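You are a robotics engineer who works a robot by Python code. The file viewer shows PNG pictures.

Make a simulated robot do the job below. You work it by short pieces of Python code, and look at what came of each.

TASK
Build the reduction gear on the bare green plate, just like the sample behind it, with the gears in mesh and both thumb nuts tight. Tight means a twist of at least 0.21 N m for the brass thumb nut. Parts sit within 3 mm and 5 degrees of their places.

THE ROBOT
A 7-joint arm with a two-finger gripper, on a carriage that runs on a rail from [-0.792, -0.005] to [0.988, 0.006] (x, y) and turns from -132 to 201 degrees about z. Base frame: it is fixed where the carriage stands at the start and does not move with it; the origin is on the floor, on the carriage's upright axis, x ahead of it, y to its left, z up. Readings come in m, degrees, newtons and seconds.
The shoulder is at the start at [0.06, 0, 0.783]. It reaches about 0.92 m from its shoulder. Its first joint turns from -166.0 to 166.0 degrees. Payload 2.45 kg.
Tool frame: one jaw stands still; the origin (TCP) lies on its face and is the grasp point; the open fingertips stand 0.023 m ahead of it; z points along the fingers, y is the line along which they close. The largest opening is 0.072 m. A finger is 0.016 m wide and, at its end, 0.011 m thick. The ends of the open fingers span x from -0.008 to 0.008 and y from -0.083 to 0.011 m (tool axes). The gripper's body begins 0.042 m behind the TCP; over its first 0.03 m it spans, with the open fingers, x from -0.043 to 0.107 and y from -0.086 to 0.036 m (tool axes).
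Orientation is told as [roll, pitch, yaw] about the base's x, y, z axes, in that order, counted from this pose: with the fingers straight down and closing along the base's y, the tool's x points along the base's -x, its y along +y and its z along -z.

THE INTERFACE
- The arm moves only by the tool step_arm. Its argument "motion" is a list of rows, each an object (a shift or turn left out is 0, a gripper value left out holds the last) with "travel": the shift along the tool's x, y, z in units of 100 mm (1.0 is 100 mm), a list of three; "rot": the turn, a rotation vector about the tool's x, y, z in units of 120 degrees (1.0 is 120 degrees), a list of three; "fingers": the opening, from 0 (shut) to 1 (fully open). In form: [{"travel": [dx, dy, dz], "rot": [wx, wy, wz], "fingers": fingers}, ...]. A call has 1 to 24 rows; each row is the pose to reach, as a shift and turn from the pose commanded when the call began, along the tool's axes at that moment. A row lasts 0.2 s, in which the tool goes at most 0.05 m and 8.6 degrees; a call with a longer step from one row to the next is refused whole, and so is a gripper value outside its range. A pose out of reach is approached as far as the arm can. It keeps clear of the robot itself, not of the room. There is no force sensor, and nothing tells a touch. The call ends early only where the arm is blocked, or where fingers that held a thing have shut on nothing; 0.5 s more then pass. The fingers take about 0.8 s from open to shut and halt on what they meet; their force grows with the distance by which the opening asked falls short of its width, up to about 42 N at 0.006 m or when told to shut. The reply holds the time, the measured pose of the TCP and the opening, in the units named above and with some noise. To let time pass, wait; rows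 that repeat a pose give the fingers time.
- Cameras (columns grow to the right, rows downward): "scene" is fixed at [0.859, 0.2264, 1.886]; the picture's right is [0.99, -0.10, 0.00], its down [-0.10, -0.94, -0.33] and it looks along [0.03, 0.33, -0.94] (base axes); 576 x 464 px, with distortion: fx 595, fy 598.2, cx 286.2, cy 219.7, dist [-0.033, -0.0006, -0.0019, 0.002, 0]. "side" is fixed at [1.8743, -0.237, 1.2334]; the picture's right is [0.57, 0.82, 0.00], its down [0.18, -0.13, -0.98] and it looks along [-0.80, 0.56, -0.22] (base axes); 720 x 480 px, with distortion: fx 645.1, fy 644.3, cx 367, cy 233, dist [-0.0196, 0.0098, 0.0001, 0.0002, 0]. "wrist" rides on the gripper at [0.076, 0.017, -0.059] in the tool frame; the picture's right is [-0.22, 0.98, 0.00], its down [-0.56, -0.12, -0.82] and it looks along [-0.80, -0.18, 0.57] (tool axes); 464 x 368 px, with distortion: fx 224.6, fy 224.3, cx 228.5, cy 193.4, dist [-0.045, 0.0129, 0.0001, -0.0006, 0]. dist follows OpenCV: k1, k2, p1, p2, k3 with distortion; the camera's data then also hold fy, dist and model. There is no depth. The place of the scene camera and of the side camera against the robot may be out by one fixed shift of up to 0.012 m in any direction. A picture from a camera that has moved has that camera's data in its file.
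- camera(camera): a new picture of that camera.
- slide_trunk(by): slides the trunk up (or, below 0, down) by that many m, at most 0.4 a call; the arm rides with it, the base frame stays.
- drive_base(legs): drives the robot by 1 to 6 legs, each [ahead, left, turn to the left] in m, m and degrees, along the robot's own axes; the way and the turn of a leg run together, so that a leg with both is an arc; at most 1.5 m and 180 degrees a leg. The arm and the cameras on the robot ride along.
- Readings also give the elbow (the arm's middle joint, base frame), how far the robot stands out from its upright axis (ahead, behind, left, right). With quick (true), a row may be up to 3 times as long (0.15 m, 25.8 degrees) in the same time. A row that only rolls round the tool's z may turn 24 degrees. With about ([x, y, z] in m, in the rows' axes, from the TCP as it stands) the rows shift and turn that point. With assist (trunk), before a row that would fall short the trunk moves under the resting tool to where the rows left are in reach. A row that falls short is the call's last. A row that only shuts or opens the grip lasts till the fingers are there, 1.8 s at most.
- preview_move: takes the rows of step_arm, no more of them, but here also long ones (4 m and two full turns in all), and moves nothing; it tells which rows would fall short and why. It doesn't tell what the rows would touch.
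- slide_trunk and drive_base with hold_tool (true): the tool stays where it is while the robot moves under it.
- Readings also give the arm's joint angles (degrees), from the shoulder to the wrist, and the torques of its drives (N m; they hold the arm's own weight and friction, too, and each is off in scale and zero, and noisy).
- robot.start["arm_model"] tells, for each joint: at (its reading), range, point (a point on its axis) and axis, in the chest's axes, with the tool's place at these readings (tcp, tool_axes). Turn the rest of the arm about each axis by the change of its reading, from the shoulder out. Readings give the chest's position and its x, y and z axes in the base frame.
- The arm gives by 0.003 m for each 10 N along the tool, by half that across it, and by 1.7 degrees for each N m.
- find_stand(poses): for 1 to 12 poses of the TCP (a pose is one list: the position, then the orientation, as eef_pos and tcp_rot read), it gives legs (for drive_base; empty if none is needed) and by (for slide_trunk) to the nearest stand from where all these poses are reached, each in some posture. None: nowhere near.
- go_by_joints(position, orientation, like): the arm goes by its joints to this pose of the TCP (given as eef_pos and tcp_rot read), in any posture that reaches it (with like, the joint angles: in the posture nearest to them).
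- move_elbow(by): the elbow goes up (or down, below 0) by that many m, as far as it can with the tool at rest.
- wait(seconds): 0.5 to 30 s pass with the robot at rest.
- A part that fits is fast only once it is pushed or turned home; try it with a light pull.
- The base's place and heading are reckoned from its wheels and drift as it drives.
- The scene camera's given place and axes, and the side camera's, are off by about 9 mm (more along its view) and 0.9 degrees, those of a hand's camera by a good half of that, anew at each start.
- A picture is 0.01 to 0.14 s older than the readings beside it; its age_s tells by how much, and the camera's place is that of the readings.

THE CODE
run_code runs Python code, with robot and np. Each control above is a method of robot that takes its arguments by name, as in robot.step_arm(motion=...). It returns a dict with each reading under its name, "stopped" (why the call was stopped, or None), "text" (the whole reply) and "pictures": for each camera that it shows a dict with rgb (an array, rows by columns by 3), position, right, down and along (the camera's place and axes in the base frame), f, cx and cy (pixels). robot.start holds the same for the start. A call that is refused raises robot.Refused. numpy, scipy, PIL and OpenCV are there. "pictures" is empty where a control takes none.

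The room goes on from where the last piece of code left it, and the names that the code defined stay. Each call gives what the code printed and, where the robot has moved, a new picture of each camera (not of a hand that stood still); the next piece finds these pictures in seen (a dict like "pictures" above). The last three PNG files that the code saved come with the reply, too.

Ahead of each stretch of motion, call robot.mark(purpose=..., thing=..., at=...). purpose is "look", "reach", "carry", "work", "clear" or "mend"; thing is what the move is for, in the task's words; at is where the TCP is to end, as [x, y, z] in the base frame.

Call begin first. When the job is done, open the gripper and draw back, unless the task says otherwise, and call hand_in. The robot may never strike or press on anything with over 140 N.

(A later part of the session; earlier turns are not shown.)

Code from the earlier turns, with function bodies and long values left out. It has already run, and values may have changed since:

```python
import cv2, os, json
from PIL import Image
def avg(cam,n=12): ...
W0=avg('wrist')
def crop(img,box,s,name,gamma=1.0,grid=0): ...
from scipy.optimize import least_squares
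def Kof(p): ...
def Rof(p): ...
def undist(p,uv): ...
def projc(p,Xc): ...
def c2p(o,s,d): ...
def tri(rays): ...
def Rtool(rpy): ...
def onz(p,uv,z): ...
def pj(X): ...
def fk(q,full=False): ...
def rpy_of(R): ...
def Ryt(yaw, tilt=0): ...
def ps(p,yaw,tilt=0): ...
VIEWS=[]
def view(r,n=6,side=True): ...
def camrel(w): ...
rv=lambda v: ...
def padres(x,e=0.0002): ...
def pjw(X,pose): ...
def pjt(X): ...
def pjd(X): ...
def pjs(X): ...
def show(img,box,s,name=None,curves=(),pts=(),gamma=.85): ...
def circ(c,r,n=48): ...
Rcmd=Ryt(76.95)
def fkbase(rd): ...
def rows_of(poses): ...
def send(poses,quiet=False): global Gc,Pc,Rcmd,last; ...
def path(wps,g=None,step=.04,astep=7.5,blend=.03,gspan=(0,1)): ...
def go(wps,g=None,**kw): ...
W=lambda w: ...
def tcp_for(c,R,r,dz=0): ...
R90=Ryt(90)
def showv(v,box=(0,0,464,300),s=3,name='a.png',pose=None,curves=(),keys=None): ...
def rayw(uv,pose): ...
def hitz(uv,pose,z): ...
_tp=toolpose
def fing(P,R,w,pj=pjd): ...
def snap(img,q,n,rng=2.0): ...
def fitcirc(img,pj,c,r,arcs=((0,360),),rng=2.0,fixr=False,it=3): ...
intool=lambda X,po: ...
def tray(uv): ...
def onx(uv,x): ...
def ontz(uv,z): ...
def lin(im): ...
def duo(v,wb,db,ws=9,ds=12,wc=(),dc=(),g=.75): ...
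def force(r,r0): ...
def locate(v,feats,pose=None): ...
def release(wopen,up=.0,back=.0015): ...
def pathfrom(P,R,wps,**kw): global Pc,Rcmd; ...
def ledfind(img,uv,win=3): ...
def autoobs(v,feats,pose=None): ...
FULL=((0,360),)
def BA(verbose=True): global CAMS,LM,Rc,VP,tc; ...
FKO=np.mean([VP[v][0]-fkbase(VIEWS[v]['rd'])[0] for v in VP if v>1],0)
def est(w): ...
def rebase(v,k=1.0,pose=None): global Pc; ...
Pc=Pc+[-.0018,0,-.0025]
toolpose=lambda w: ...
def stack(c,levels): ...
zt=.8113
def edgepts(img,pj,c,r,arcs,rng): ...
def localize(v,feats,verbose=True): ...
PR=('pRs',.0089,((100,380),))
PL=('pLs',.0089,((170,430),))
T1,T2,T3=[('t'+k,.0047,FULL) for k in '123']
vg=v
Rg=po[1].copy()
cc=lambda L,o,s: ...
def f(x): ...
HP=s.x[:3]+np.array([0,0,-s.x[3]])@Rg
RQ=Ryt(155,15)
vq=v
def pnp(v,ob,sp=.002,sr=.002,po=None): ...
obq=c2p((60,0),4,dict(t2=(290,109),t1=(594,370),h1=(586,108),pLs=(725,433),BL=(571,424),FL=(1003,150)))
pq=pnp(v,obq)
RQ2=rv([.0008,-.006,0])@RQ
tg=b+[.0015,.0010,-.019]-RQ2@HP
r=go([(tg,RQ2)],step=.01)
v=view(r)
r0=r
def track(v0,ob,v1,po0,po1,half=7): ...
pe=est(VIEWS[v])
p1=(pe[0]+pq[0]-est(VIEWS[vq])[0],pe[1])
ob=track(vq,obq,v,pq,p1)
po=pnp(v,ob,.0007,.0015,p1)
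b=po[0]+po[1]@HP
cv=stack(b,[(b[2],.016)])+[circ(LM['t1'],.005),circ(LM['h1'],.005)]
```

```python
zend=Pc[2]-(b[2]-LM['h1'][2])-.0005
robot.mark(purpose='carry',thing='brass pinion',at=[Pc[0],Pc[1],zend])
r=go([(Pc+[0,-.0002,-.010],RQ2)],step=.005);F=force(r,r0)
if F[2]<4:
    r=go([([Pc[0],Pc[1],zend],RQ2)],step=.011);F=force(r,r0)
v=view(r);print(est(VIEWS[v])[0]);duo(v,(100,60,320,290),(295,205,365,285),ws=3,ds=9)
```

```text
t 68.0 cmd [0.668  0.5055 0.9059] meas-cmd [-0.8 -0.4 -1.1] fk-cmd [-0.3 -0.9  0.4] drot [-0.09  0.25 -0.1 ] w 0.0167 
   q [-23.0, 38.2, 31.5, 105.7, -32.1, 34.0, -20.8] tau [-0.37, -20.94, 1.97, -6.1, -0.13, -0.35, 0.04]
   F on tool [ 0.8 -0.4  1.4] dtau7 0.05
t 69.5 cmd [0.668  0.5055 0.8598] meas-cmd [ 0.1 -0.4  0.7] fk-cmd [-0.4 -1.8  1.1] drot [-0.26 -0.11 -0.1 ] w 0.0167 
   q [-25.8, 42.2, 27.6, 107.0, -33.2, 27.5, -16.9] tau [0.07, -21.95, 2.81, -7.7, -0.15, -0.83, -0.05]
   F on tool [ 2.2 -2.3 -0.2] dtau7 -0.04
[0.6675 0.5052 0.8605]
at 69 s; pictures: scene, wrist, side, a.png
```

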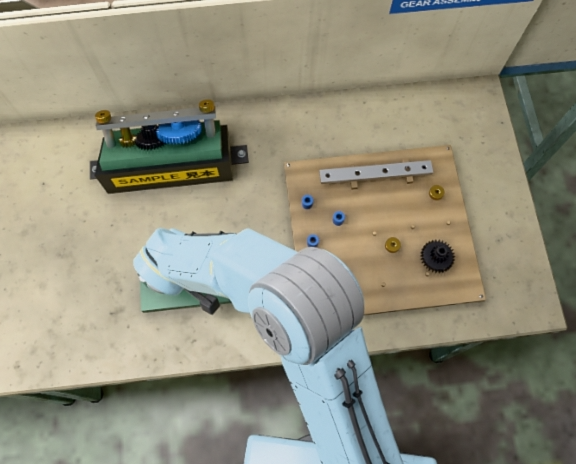

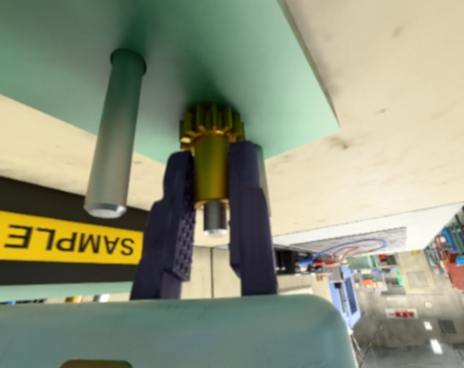

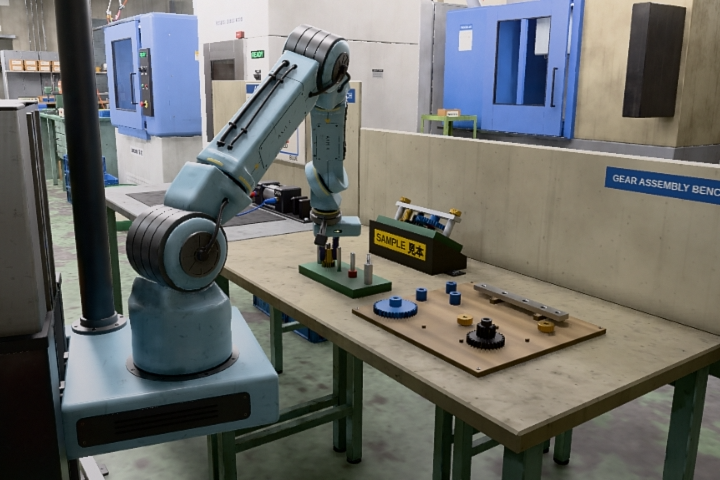

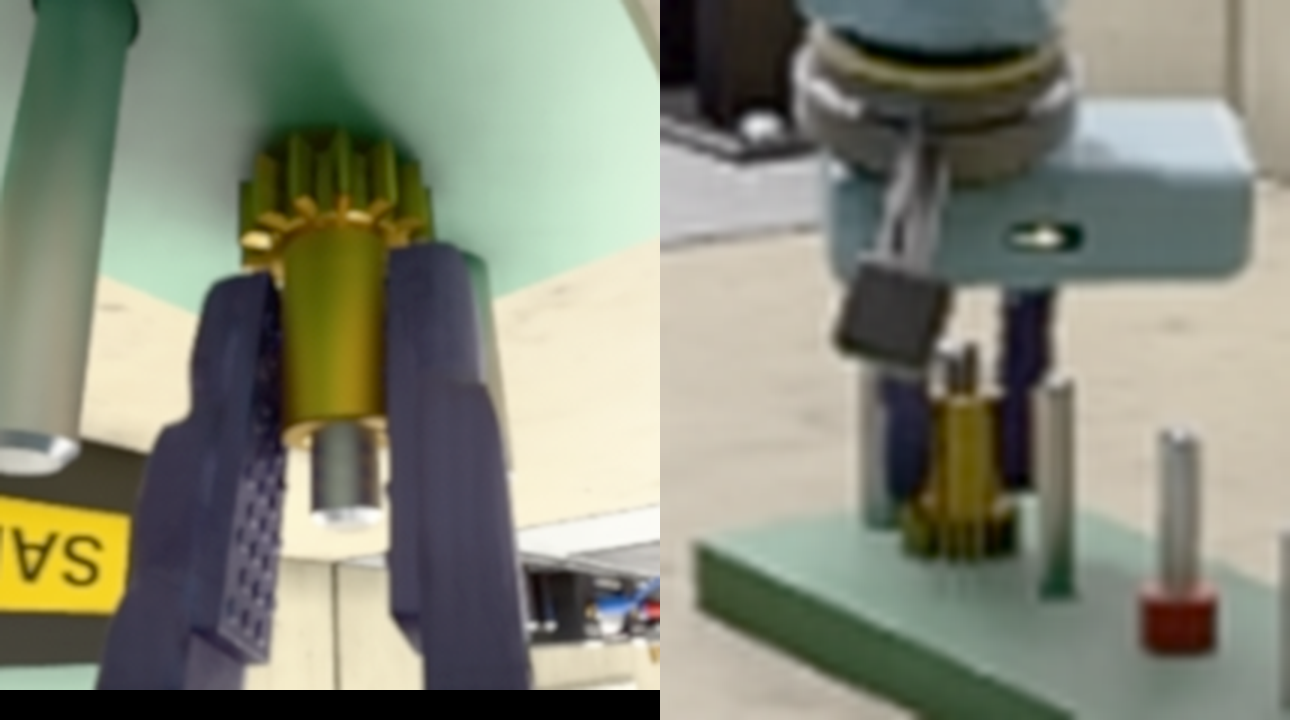

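```python
p=Pc-[0,0,.0004]
robot.mark(purpose='clear',thing='brass pinion',at=p.tolist())
r=send([(p,RQ2,W(.029))]);vrelp=view(r)
g=np.array([LM['black'][0]-.0083,LM['black'][1],.8665]);a=g+[-.005,0,.006]
robot.mark(purpose='reach',thing='black double gear',at=g.tolist())
p1=Pc+RQ2@[0,.0015,0]+[0,0,.001]
pp=[(p1,RQ2,None)]+pathfrom(p1,RQ2,[([p1[0],p1[1],.935],RQ2),([.76,.508,.95],Ryt(145,12)),([a[0],a[1],.925],R90),(a,R90)],blend=.022)
print(len(pp),robot.preview_move(motion=rows_of(pp))['text'])
r=send(pp);v=view(r)
po=est(VIEWS[v]);c=LM['black']
cv=stack(c,[(c[2],.009),(zt+.030,.016),(zt,.032)])
duo(v,(130,50,290,210),(455,270,515,360),ws=5,ds=9,wc=[pjw(x,po) for x in cv],dc=[pjd(x) for x in cv]+fing(*po,.029),g=.55)
```

```text
t 70.7 cmd [0.668  0.5055 0.8594] meas-cmd [ 0.  -0.6  1.2] fk-cmd [ 0.7 -1.6  1.2] drot [ 0.09 -0.05 -0.08] w 0.0291 
   q [-26.1, 42.0, 27.1, 107.3, -33.4, 26.9, -16.4] tau [0.66, -22.28, 1.62, -5.63, -0.1, -0.23, 0.0]
18 every row is in reach
t 74.8 cmd [1.1598 0.5079 0.8725] meas-cmd [ 0.7 -2.7  1.4] fk-cmd [ 1.1 -3.4  1.4] drot [-0.1  0.1 -0.3] w 0.0291 
   q [19.0, 35.9, 12.5, 110.5, -23.2, 40.6, -21.7] tau [-0.52, -20.93, -0.41, -5.41, -0.18, 0.17, 0.03]
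at 75 s; pictures: scene, wrist, side, a.png
```

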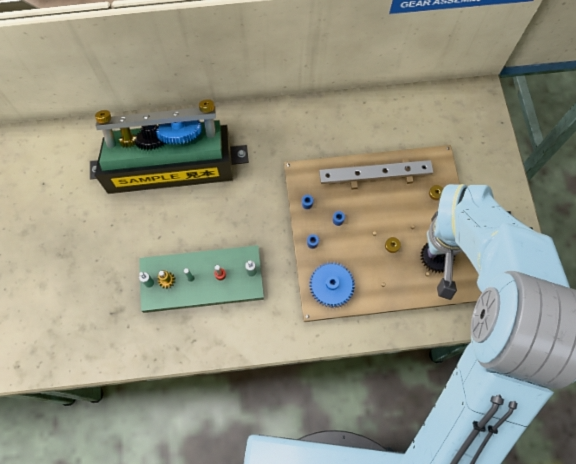

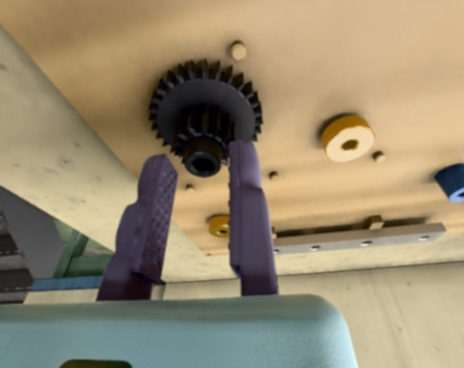

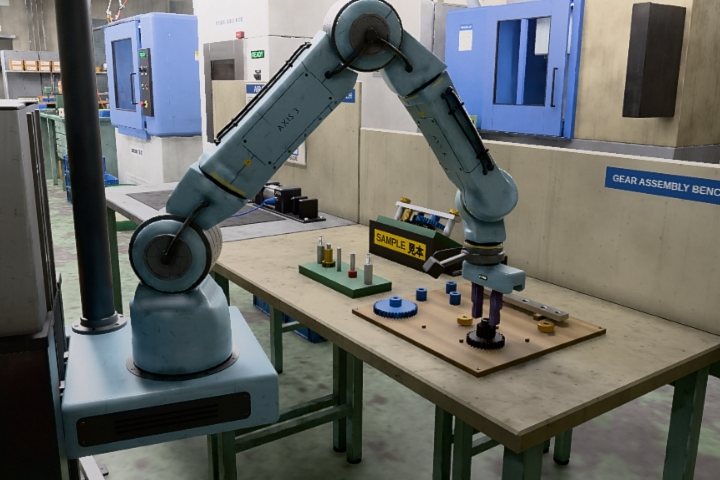

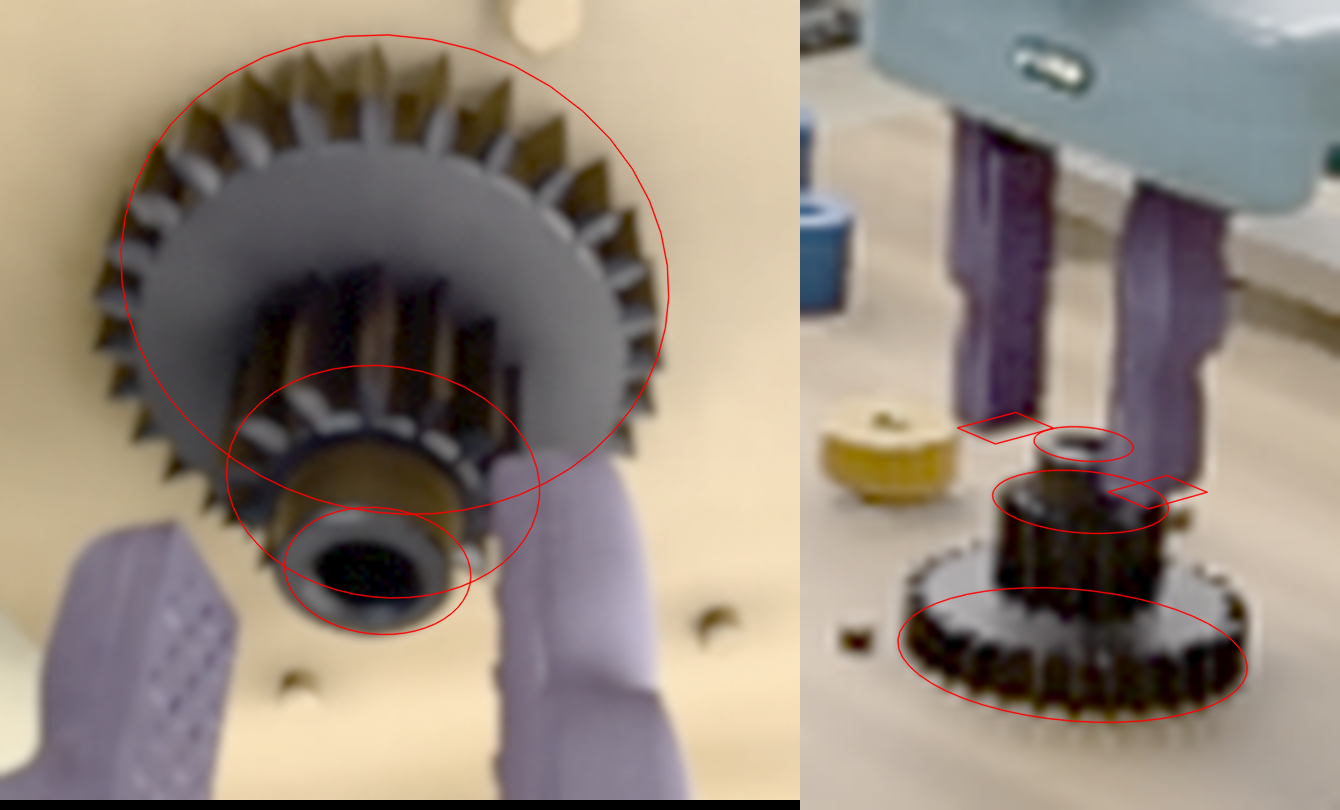

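```python
vb0=v
c=hitz(cc((366,570),(130,50),5),po,LM['black'][2]);print(c,intool(c,po)*1e3,po[0])
tg=np.array([c[0]-.0084-.0005,c[1]+.0007,.8658])
r=send([((Pc+tg)/2-[0,0,.001],R90,None),(tg,R90,None),(tg,R90,0)]);v=view(r);vg=v
po=est(VIEWS[v]);print(po[0],'model top in tool',intool(c,po)*1e3)
cv=stack(c,[(c[2],.009),(zt+.010,.032),(zt,.032)])
duo(v,(130,50,290,210),(455,270,515,360),ws=6,ds=9,wc=[pjw(x,po) for x in cv],dc=fing(*po,.017),g=.55)
```

```text
[1.174  0.5069 0.8526] [ -1.2235 -13.8573  20.8908] [1.1602 0.5058 0.8735]
t 76.3 cmd [1.1651 0.5076 0.8658] meas-cmd [ 0.1 -2.4  1.2] fk-cmd [ 0.7 -3.7 -0.1] drot [ 0.   0.  -0.2] w 0.0179 
   q [19.3, 36.9, 12.2, 110.4, -23.3, 39.6, -21.7] tau [-0.82, -21.09, -0.22, -5.14, -0.03, 0.03, 0.08]
[1.165  0.5055 0.8657] model top in tool [-1.4942 -9.0046 13.1582]
at 76 s; pictures: scene, wrist, side, a.png
```

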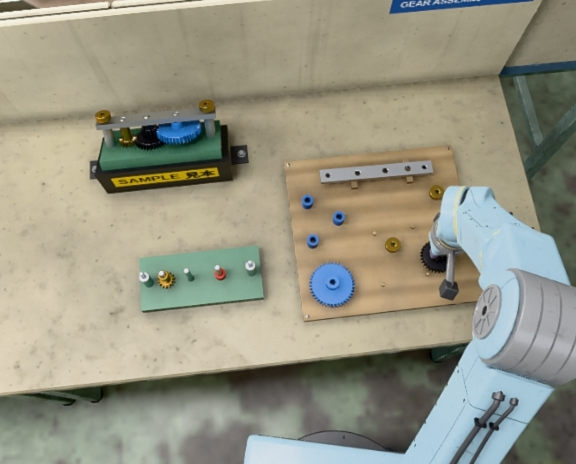

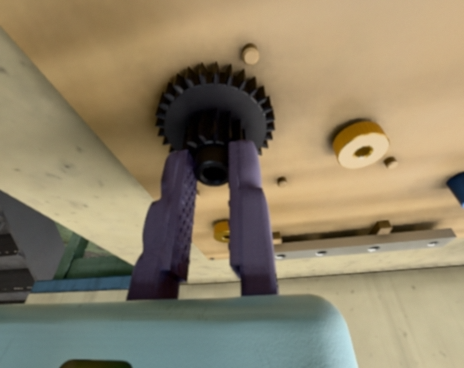

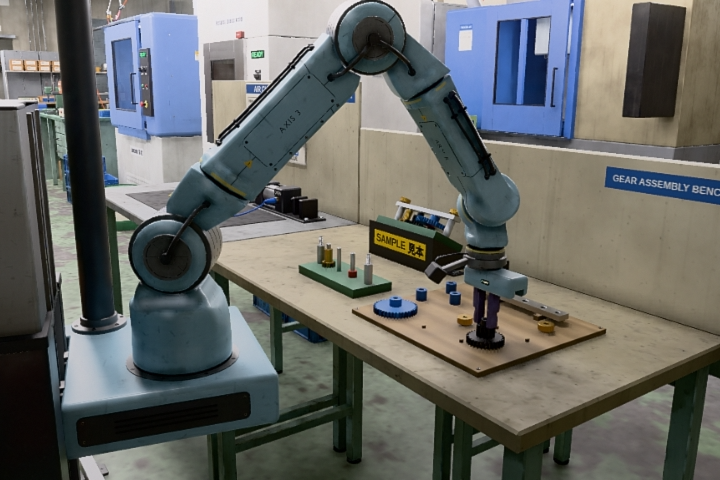

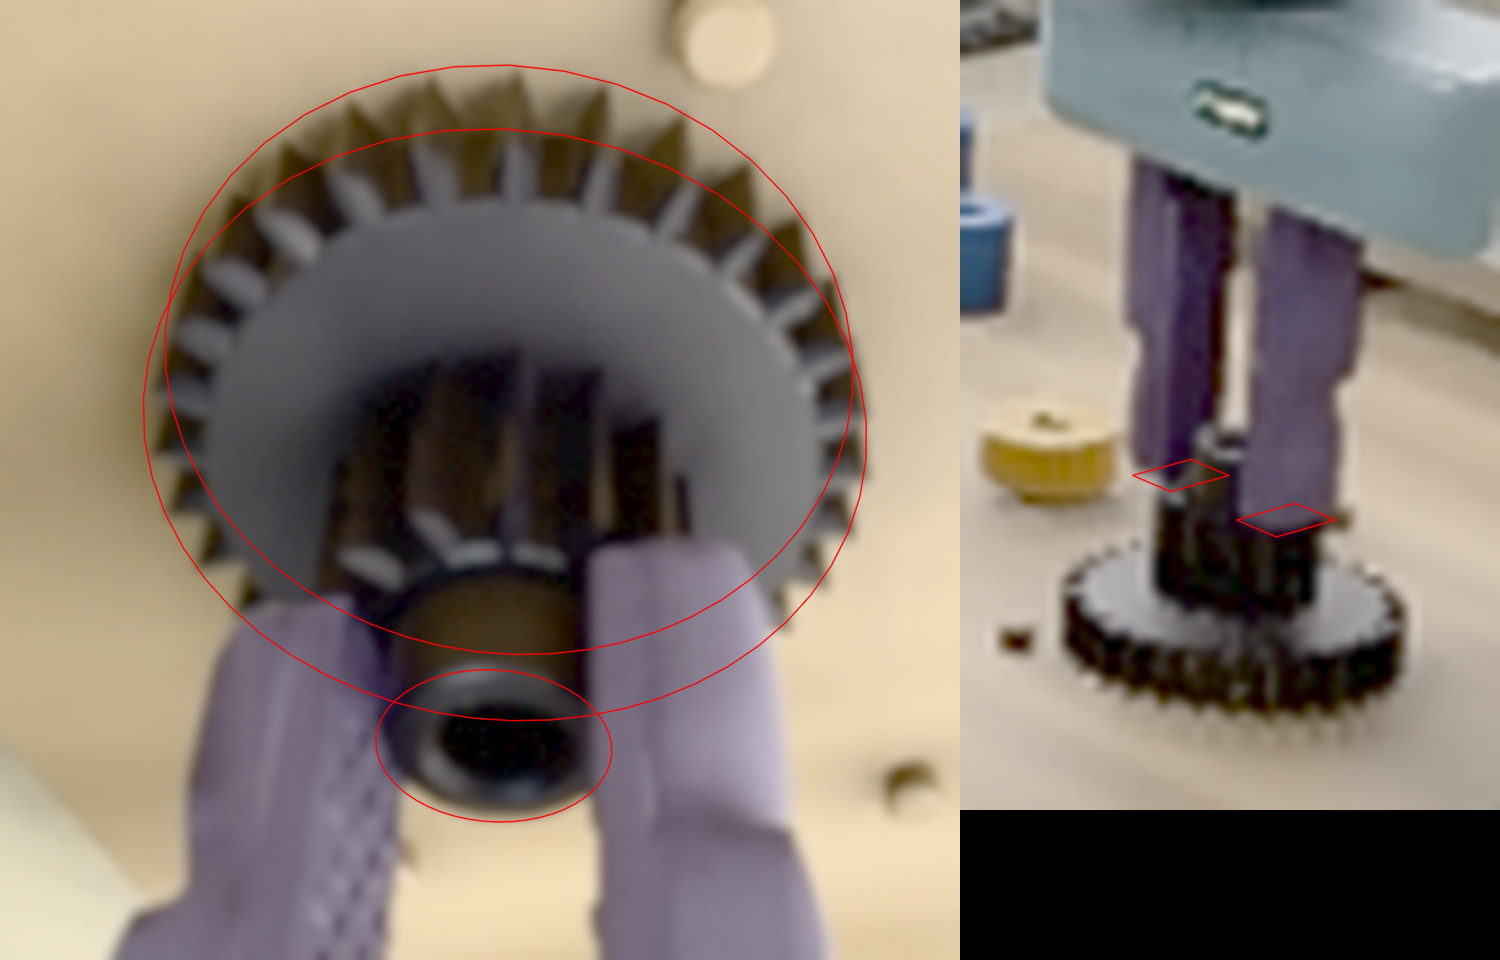

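```python
def fitgear(top_uv,bot_uv,face_uv,N,r0_,top0,h0,Rg,y0,tilt=.003):
    def ang(uv,z):
        d=Rg@(ontz(uv,z)-top0);return np.arctan2(d[1],d[0])
    ab=np.array([ang(u,top0[2]+h0) for u in bot_uv]);af=np.array([ang(u,top0[2]+h0-.010) for u in face_uv]);P_=2*np.pi/N
    ph0=np.angle(np.exp(1j*N*np.r_[ab,af]).sum())/N;ib=np.round((ab-ph0)/P_);i_f=np.round((af-ph0)/P_)
    def f(x):
        top=x[:3];h,rr,th,ph=x[3:7];an=ph+P_*np.r_[ib,i_f];z=np.r_[-h+0*ib,-h+th+0*i_f];Rr=rv([x[7],x[8],0]).T@Rg
        pts=np.vstack([top,top+np.c_[rr*np.cos(an),rr*np.sin(an),z]@Rr])
        return np.r_[(pjt(pts)-np.vstack([top_uv,bot_uv,face_uv])).ravel()/.4,(top-top0)[[0,2]]/[.0015,.0006],(top[1]-y0)/.0003,(h-h0)/.0005,(rr-r0_)/.0004,(th-.01)/.001,x[7:]/tilt]
    s=least_squares(f,np.r_[top0,h0,r0_,.01,ph0,0,0],x_scale=[.001]*6+[.1,.01,.01],loss='soft_l1');print(s.x[:6]*1e3,np.degrees(s.x[6:]),'rms',np.sqrt(np.mean(s.fun**2)),ib,i_f)
    return s.x[:3]+np.array([0,0,-s.x[3]])@(rv([s.x[7],s.x[8],0]).T@Rg),np.degrees(s.x[6]),s.x[:3]
Rg=po[1].copy();o_=(130,50)
HB,phB,topB=fitgear(cc((501,741),o_,6),cc([(233,192),(287,140),(352,98),(433,75),(520,71),(606,85),(684,115),(752,160),(802,215),(835,280)],o_,6),cc([(155,455),(171,514),(201,566),(866,478),(853,532),(827,585),(790,628)],o_,6),30,.0318,intool(c,po),.0413,Rg,-.0087)
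print('bottom in tool',HB*1e3)
tg=LM['t2']+[0,.012,.030]-R90@HB
robot.mark(purpose='carry',thing='black double gear',at=(LM['h2']-R90@HB).tolist())
pp=path([(Pc+[0,0,.06],R90),([.85,tg[1]+.008,.975],R90),(tg,R90)],blend=.025)
r=send(pp);v=view(r);r0=r
po=localize(v,[PR,PL,T1,T3]);print('needed',(LM['t2']-(po[0]+po[1]@HB))*1e3)
A=showv(v,(40,0,420,200),4,'b.png',pose=po,keys=['t1','t2','t3','pLs','pRs','pLt','pRt','h2','BR','BL'],curves=[pjt(circ(HB,.0315)),pjt(circ(topB,.009))])
```

```text
[-1.9682 -8.5111 14.2241 40.7643 31.6942 11.1899] [2.7211 0.0293 0.0305] rms 0.6605371579215782 [ -5.  -6.  -7.  -8.  -9. -10. -11. -12. -13. -14.] [-2. -1.  0. 14. 13. 12. 11.]
bottom in tool [-1.9673 -8.5008 54.9885]
t 79.7 cmd [0.7025 0.5241 0.9588] meas-cmd [ 1.3 -0.2 -0. ] fk-cmd [ 1.7 -2.7 -0.8] drot [-0.1  0.1 -0.2] w 0.0179 
   q [-31.4, 34.4, 18.0, 95.1, -29.2, 61.5, 24.7] tau [-0.56, -23.57, 0.77, -7.63, -0.01, 0.08, 0.1]
  loc ['pRs', 'pLs', 't1', 't3'] shift [-0.18 -0.29  0.63] res [-0.6  0.1 -0.3  0.1  0.6 -0.2  0.3  0.2]
needed [ -0.9326 -10.776  -29.6448]
{'t1': (992, 234), 't2': (699, 301), 't3': (376, 378), 'pLs': (1207, 151), 'pRs': (110, 418), 'pLt': (1256, 217), 'pRt': (58, 491), 'h2': (706, 161), 'BR': (277, 502), 'BL': (1192, 308)}
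at 80 s; pictures: scene, wrist, side, b.png
```

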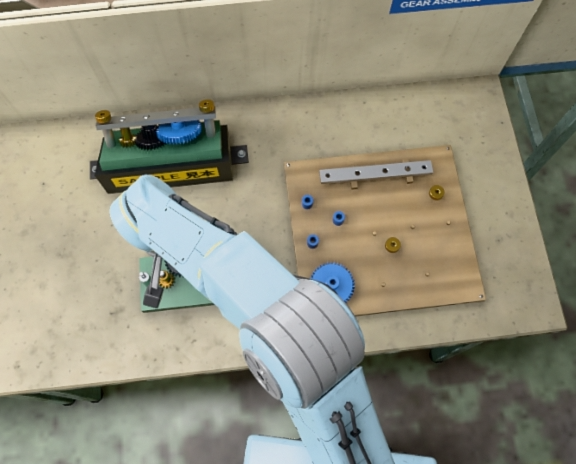

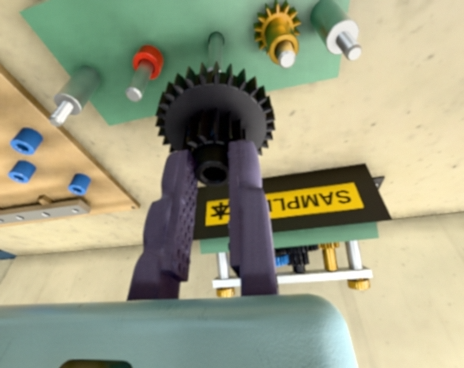

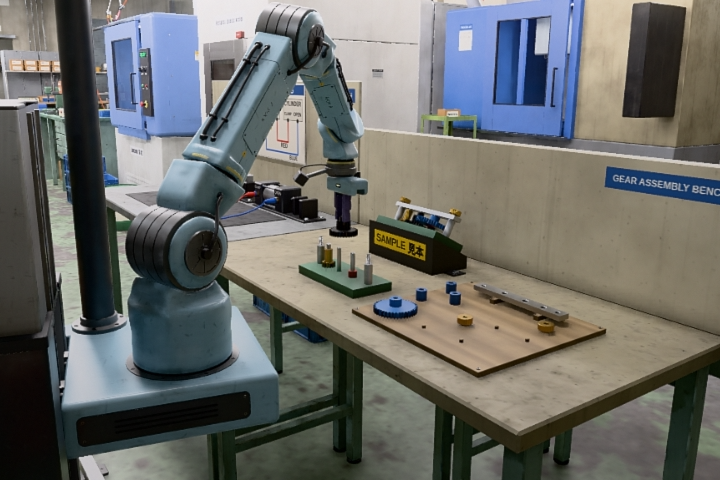

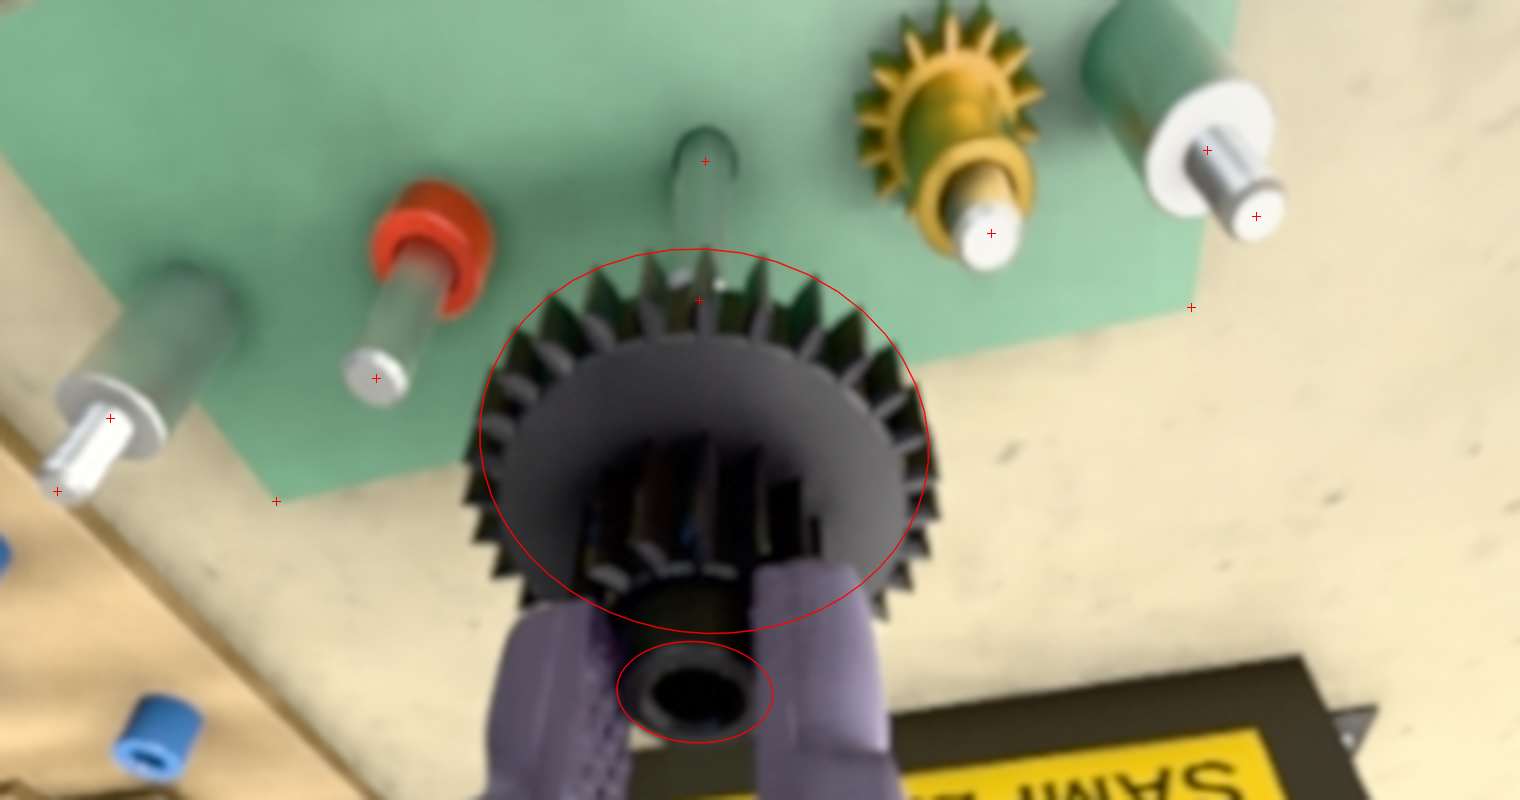

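```python
def phase(uvs,po,c,z,N):
    X=np.array([hitz(u,po,z) for u in uvs])[:,:2]-c[:2];an=np.arctan2(X[:,1],X[:,0]);m=np.exp(1j*N*an).mean()
    print('  radii',np.round(np.linalg.norm(X,axis=1)*1e3,1),'coh %.2f'%abs(m));return np.degrees(np.angle(m)/N)
php=phase(cc([(860,122),(862,165),(882,198),(875,72),(908,35),(951,17),(995,22),(1028,50),(1042,93),(1039,138)],(40,0),4),po,LM['h1'],LM['h1'][2]+.010,14)
yawB=rpy_of(Rg)[2]
def meshturn(ph1,N1,ph2,N2,line=.35):
    s1=N1*np.radians(ph1-line);s2=-N2*np.radians(ph2-180-line);e=(s2-s1-np.pi+np.pi)%(2*np.pi)-np.pi
    return np.degrees(e/N2)
dth=meshturn(php,14,phB,30);print(php,phB,yawB,dth)
RB=Ryt(90+dth);HB[0]=-.0018
tg=LM['t2']+[-.0005,.0005,.004]-RB@HB
r=go([(tg+[0,0,.008],RB),(tg,RB)],step=.012,blend=.005);v=view(r);r0=r
po=localize(v,[PR,PL,T1,T3]);b=po[0]+po[1]@HB;d=LM['t2']-b;print('needed',d*1e3)
cv=[circ(b,.0315),circ(LM['t2'],.005),circ(LM['h2'],.005),circ(LM['t1'],.005),circ(LM['t3'],.005)]
duo(v,(100,20,320,200),(305,205,375,280),ws=4,ds=9,wc=[pjw(x,po) for x in cv],dc=[pjd(x) for x in cv[:3]])
```

```text
radii [15.6 16.2 16.3 15.5 15.1 14.8 15.  15.3 15.7 16.5] coh 0.64
8.826183669121525 2.7211090539957747 89.77443122698125 -0.3266614329191561
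t 80.9 cmd [0.702  0.5128 0.9328] meas-cmd [-0.1  0.4 -0.4] fk-cmd [ 0.6 -2.1 -1. ] drot [-0.1   0.1   0.13] w 0.0179 
   q [-32.2, 35.5, 17.6, 98.5, -28.4, 56.2, 27.9] tau [0.16, -23.17, 0.7, -7.66, -0.14, 0.22, 0.06]
  loc ['pRs', 'pLs', 't1', 't3'] shift [-0.47 -0.16  0.3 ] res [-0.5  0.  -0.5  0.3  1.  -0.6  0.2  0.2]
needed [ 1.0964  0.0161 -3.1368]
at 81 s; pictures: scene, wrist, side, a.png
```

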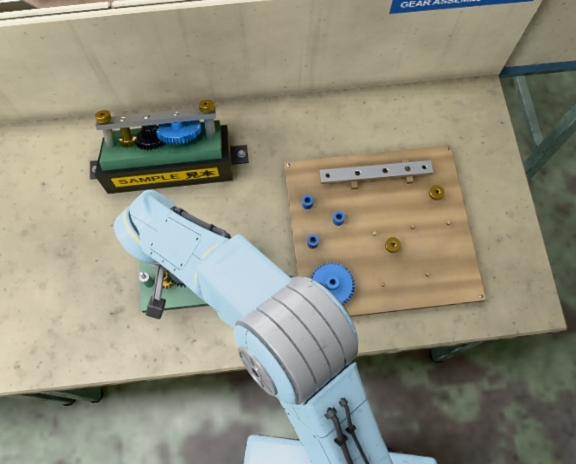

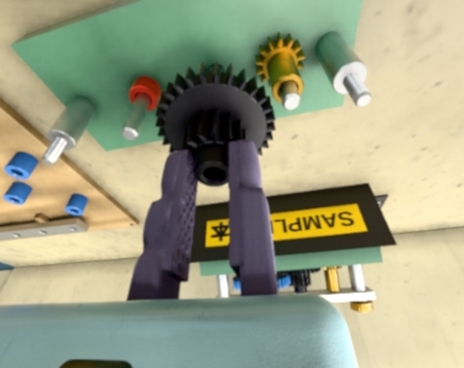

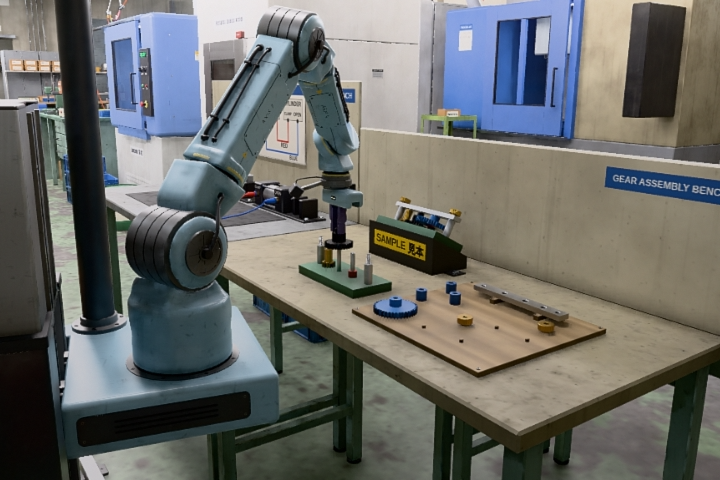

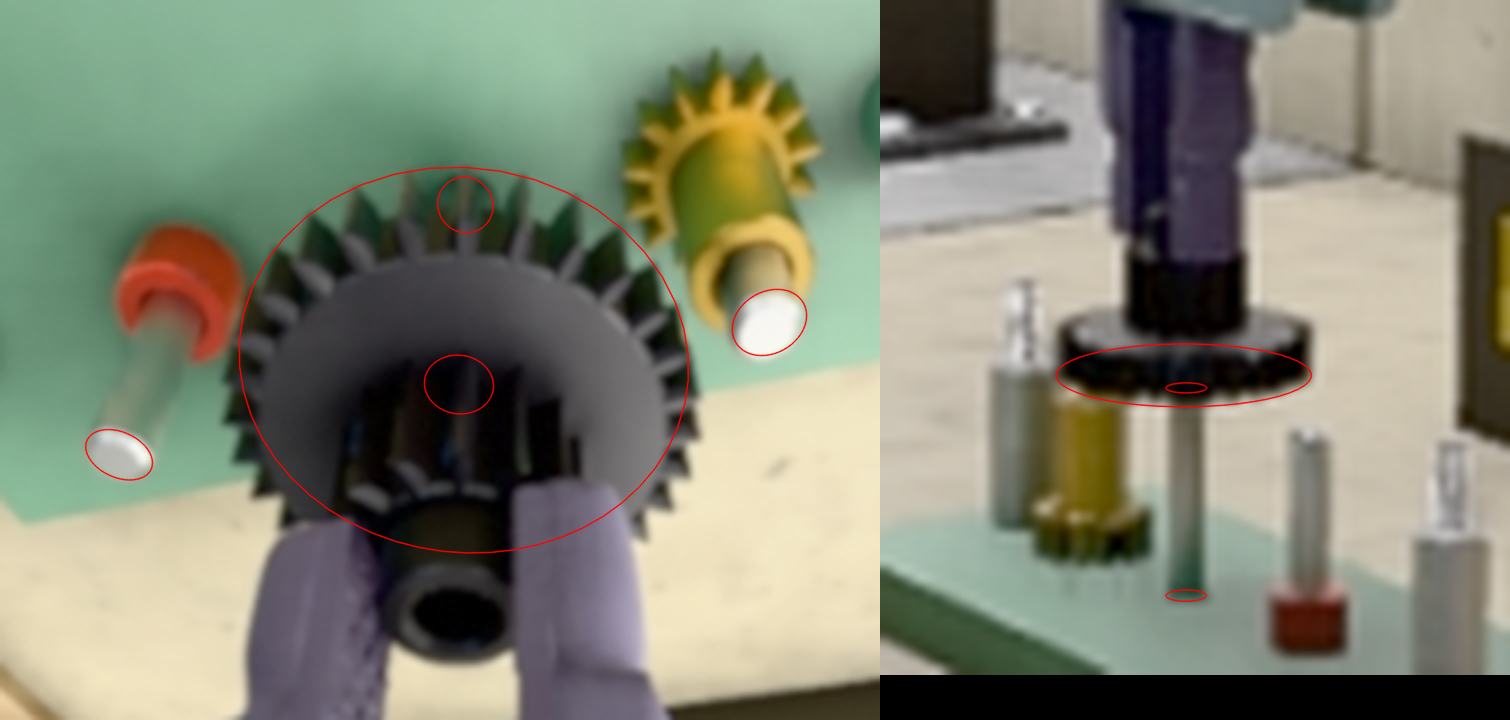

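```python
uvs=cc([(627,177),(631,212),(652,245),(641,133),(677,97),(723,78),(769,84),(803,110),(819,150),(815,192)],(100,20),4)
for N in (13,14,15,16): print(N,phase(uvs,po,LM['h1'],LM['h1'][2]+.011,N))
X=np.array([hitz(u,po,LM['h1'][2]+.011) for u in uvs])[:,:2]-LM['h1'][:2];print(np.sort(np.degrees(np.arctan2(X[:,1],X[:,0]))))
p=Pc+[.0011,0,0]
r=go([(p-[0,0,.001],RB),(p-[0,0,.011],RB)],step=.005,blend=.001);F=force(r,r0)
if F[2]<4:
    r=go([([p[0],p[1],LM['h2'][2]+.055+.015],RB)],step=.012);F=force(r,r0)
v=view(r);po=localize(v,[PR,PL,T3]);print(po[0]+po[1]@HB-LM['h2'])
def ortho(v,po,x0,x1,y0,y1,z,res=.0001,g=.6):
    xs=np.arange(x0,x1,res);ys=np.arange(y1,y0,-res);G=np.stack(np.meshgrid(xs,ys),-1).reshape(-1,2)
    m=pjw(np.c_[G,np.full(len(G),z)],po).reshape(len(ys),len(xs),2).astype(np.float32)
    return (255*(cv2.remap(VIEWS[v]['rgb'],m[...,0],m[...,1],cv2.INTER_CUBIC)/255.)**g).astype(np.uint8)
Image.fromarray(ortho(v,po,.645,.75,.475,.55,LM['h1'][2]+.011)).save('a.png')
```

```text
radii [15.9 15.7 15.5 15.8 15.2 15.  14.7 14.9 15.5 16. ] coh 0.65
13 -10.937011646206182
  radii [15.9 15.7 15.5 15.8 15.2 15.  14.7 14.9 15.5 16. ] coh 0.74
14 9.021379339894603
  radii [15.9 15.7 15.5 15.8 15.2 15.  14.7 14.9 15.5 16. ] coh 0.28
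15 11.173467458048156
  radii [15.9 15.7 15.5 15.8 15.2 15.  14.7 14.9 15.5 16. ] coh 0.33
16 7.4891759979732395
[-175.7405 -148.5294 -120.78    -92.5613  -65.1023  -38.1954  -12.743     8.7663   35.2415  159.5868]
t 81.9 cmd [0.7031 0.5128 0.9218] meas-cmd [-0.8 -1.1  0.9] fk-cmd [-0.6 -2.2 -0.2] drot [-0.1   0.1   0.03] w 0.0179 
   q [-32.4, 36.3, 17.3, 99.1, -28.2, 54.4, 28.8] tau [-0.53, -23.92, 0.48, -7.2, -0.03, 0.14, 0.13]
   F on tool [ 0.2  0.6 -0.9] dtau7 0.07
t 83.2 cmd [0.7031 0.5128 0.8906] meas-cmd [ 1.2 -0.5 -0.7] fk-cmd [ 1.8 -2.7 -0.6] drot [-0.1   0.1   0.03] w 0.0179 
   q [-32.9, 38.9, 16.3, 100.8, -28.0, 49.3, 31.2] tau [0.25, -24.09, 0.69, -6.26, -0.01, 0.19, 0.04]
   F on tool [-0.8  1.3 -1.3] dtau7 -0.02
  loc ['pRs', 'pLs', 't3'] shift [-0.17 -0.16 -0.1 ] res [-0.6  0.1 -0.1  0.   0.7 -0.2]
[ 0.0007 -0.0005  0.014 ]
at 83 s; pictures: scene, wrist, side, a.png
```

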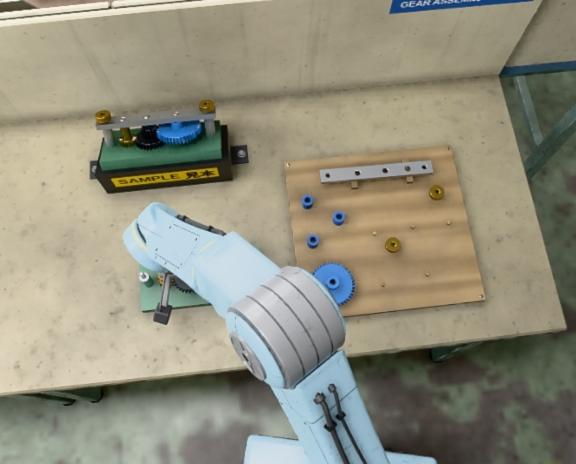

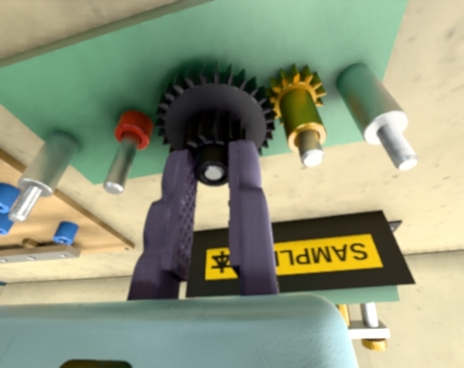

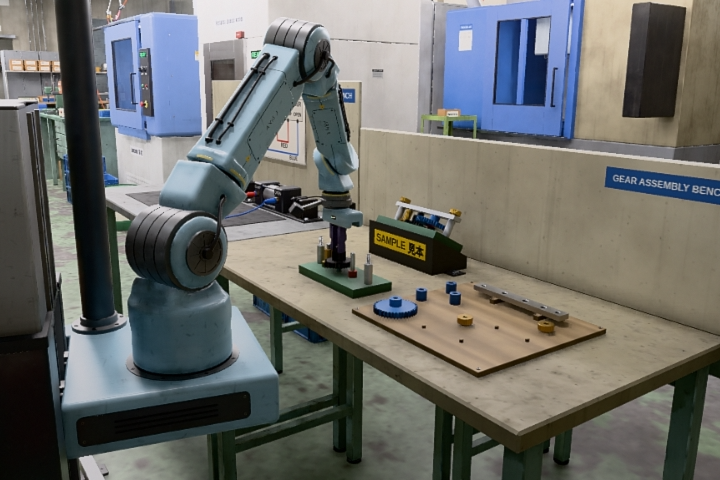

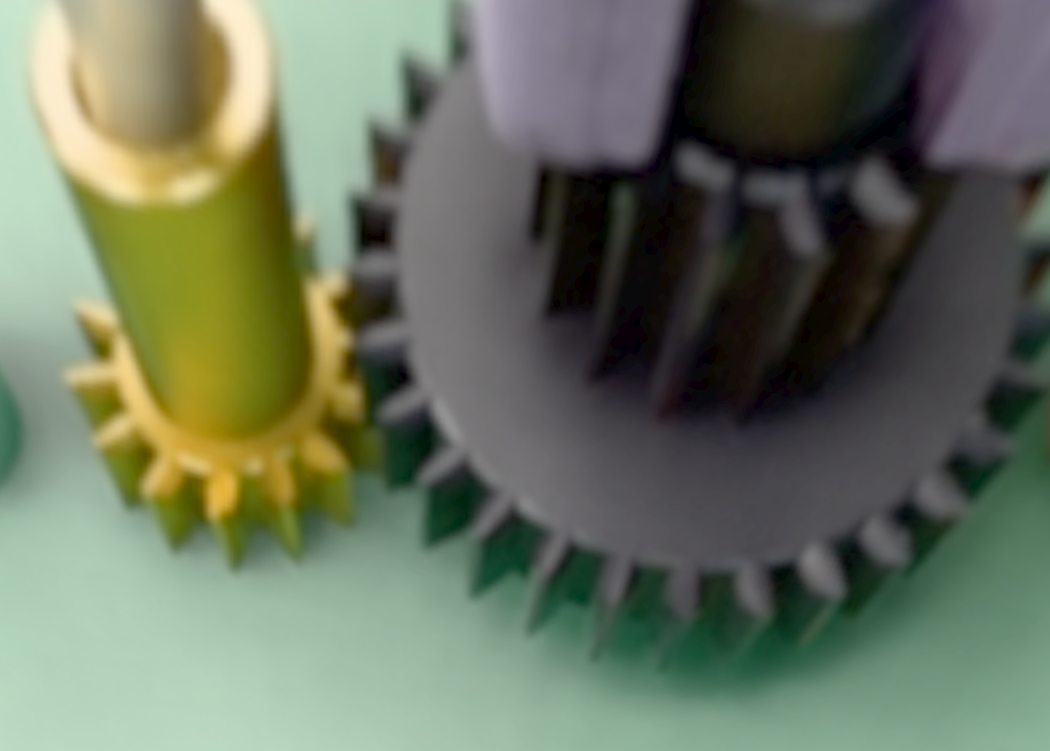

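```python
r0=r
RB2=Ryt(89.2);b=Pc+RB@HB;p=b-RB2@HB+[-.0004,.0004,0]
r=go([(p-[0,0,.007],RB2)],step=.005);F=force(r,r0)
if F[2]<4:
    r=go([([p[0],p[1],.8752],RB2)],step=.006);F=force(r,r0)
v=view(r);po=localize(v,[PR,PL,T3]);print(po[0]+po[1]@HB-LM['h2'])
Image.fromarray(ortho(v,po,.645,.75,.475,.55,LM['h1'][2]+.011,res=.00013)).save('a.png')
```

```text
t 84.1 cmd [0.7027 0.5133 0.8836] meas-cmd [ 0.1 -0.7 -1.2] fk-cmd [ 1.5 -2.1 -0.7] drot [0.  0.1 0.1] w 0.0179 
   q [-33.1, 39.7, 16.0, 100.7, -27.8, 48.5, 31.9] tau [-0.31, -23.78, 0.74, -7.19, -0.04, -0.02, 0.07]
   F on tool [ 1.3 -1.2  0.8] dtau7 0.03
t 85.0 cmd [0.7027 0.5133 0.8752] meas-cmd [ 0.  -0.6  1.1] fk-cmd [ 1.9 -2.1  0.6] drot [-0.2  0.  -0.1] w 0.0179 
   q [-33.3, 40.4, 15.7, 100.8, -27.8, 47.8, 32.4] tau [0.42, -23.69, -0.55, -7.15, -0.42, -0.58, 0.06]
   F on tool [ 0.7 -3.9  2.3] dtau7 0.02
  loc ['pRs', 'pLs', 't3'] shift [-0.31  0.2   0.15] res [-0.5 -0.  -0.1 -0.1  1.   0.2]
[0.0002 0.0009 0.0002]
at 85 s; pictures: scene, wrist, side, a.png
```

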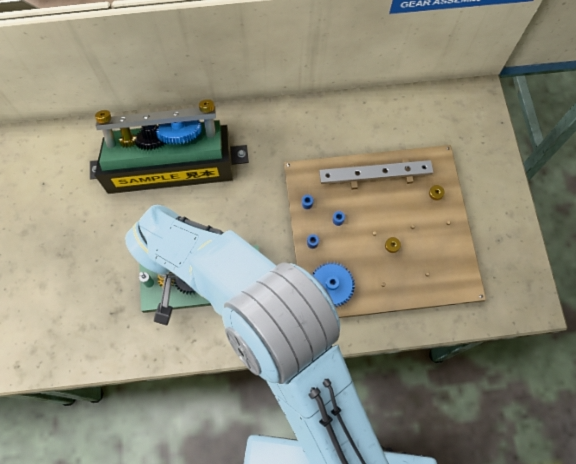

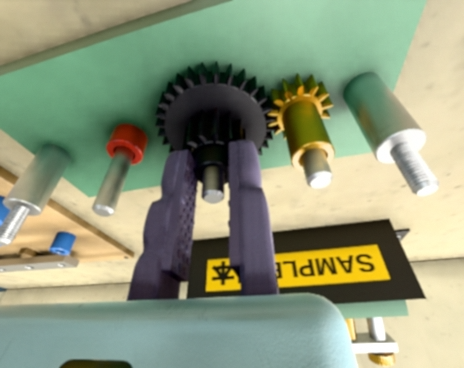

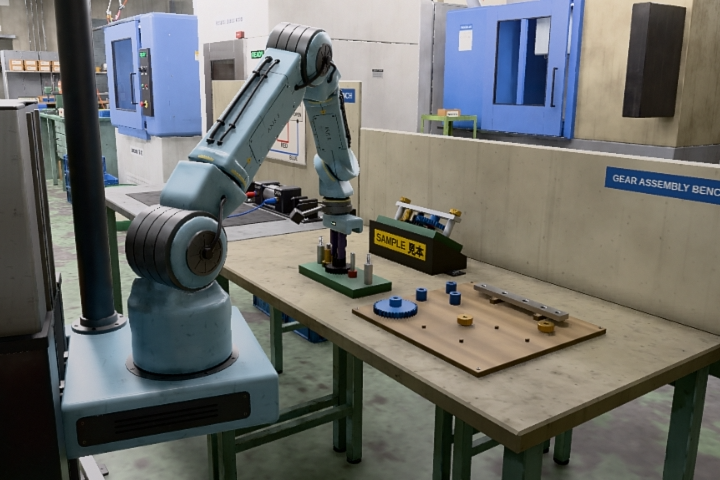

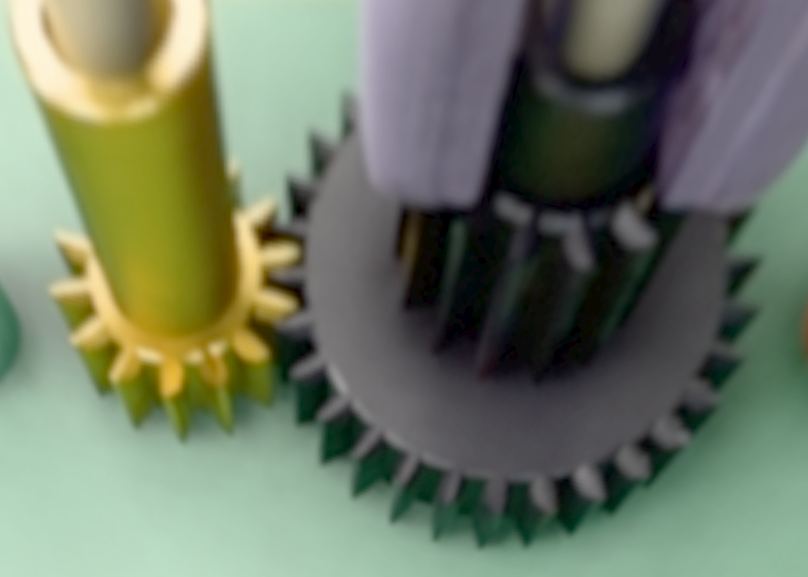

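```python
p=Pc+[0,-.0003,0]
robot.mark(purpose='clear',thing='black double gear',at=p.tolist())
r=send([(p,RB2,W(.028))]);vrelb=view(r)
g=np.array([LM['blue'][0]-.0103,LM['blue'][1],.8475]);a=g+[-.005,0,.007]
robot.mark(purpose='reach',thing='blue gear',at=g.tolist())
p1=Pc+[-.0015,0,.001]
pp=[(p1,RB2,None)]+pathfrom(p1,RB2,[([p1[0],p1[1],.94],R90),([a[0],a[1],.935],R90),(a,R90)],blend=.022,g=W(.034),gspan=(.3,1))
r=send(pp);v=view(r)
po=est(VIEWS[v]);c,rr,e=fitcirc(VIEWS[v]['rgbf'],lambda X:pjw(X,po),LM['blue'],.011,FULL,rng=3);print(c,rr,e,intool(c,po)*1e3)
cv=stack(c,[(c[2],rr),(zt,.042)])
duo(v,(110,30,300,210),(365,240,425,325),ws=5,ds=9,wc=[pjw(x,po) for x in cv],dc=fing(*po,.034),g=.9)
```

```text
t 85.6 cmd [0.7027 0.513  0.8752] meas-cmd [0.2 0.9 0.9] fk-cmd [ 1.9  0.5 -0.4] drot [-0.2  0.1 -0.1] w 0.0282 
   q [-33.2, 40.7, 15.7, 100.4, -27.9, 47.9, 32.2] tau [-0.33, -22.81, 0.1, -5.49, -0.1, 0.14, 0.16]
t 88.5 cmd [0.9537 0.4754 0.8545] meas-cmd [-2.1  1.1 -0.4] fk-cmd [-1.7 -1.1  0.2] drot [0.  0.  0.1] w 0.0336 
   q [-5.7, 32.5, 13.3, 124.4, -24.3, 28.7, 11.9] tau [0.09, -18.12, -0.51, -4.74, -0.13, 0.09, 0.1]
[0.9689 0.4742 0.8381] 0.011360496499240395 0.3321716759582704 [  1.6985 -17.5762  16.286 ]
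at 88 s; pictures: scene, wrist, side, a.png
```

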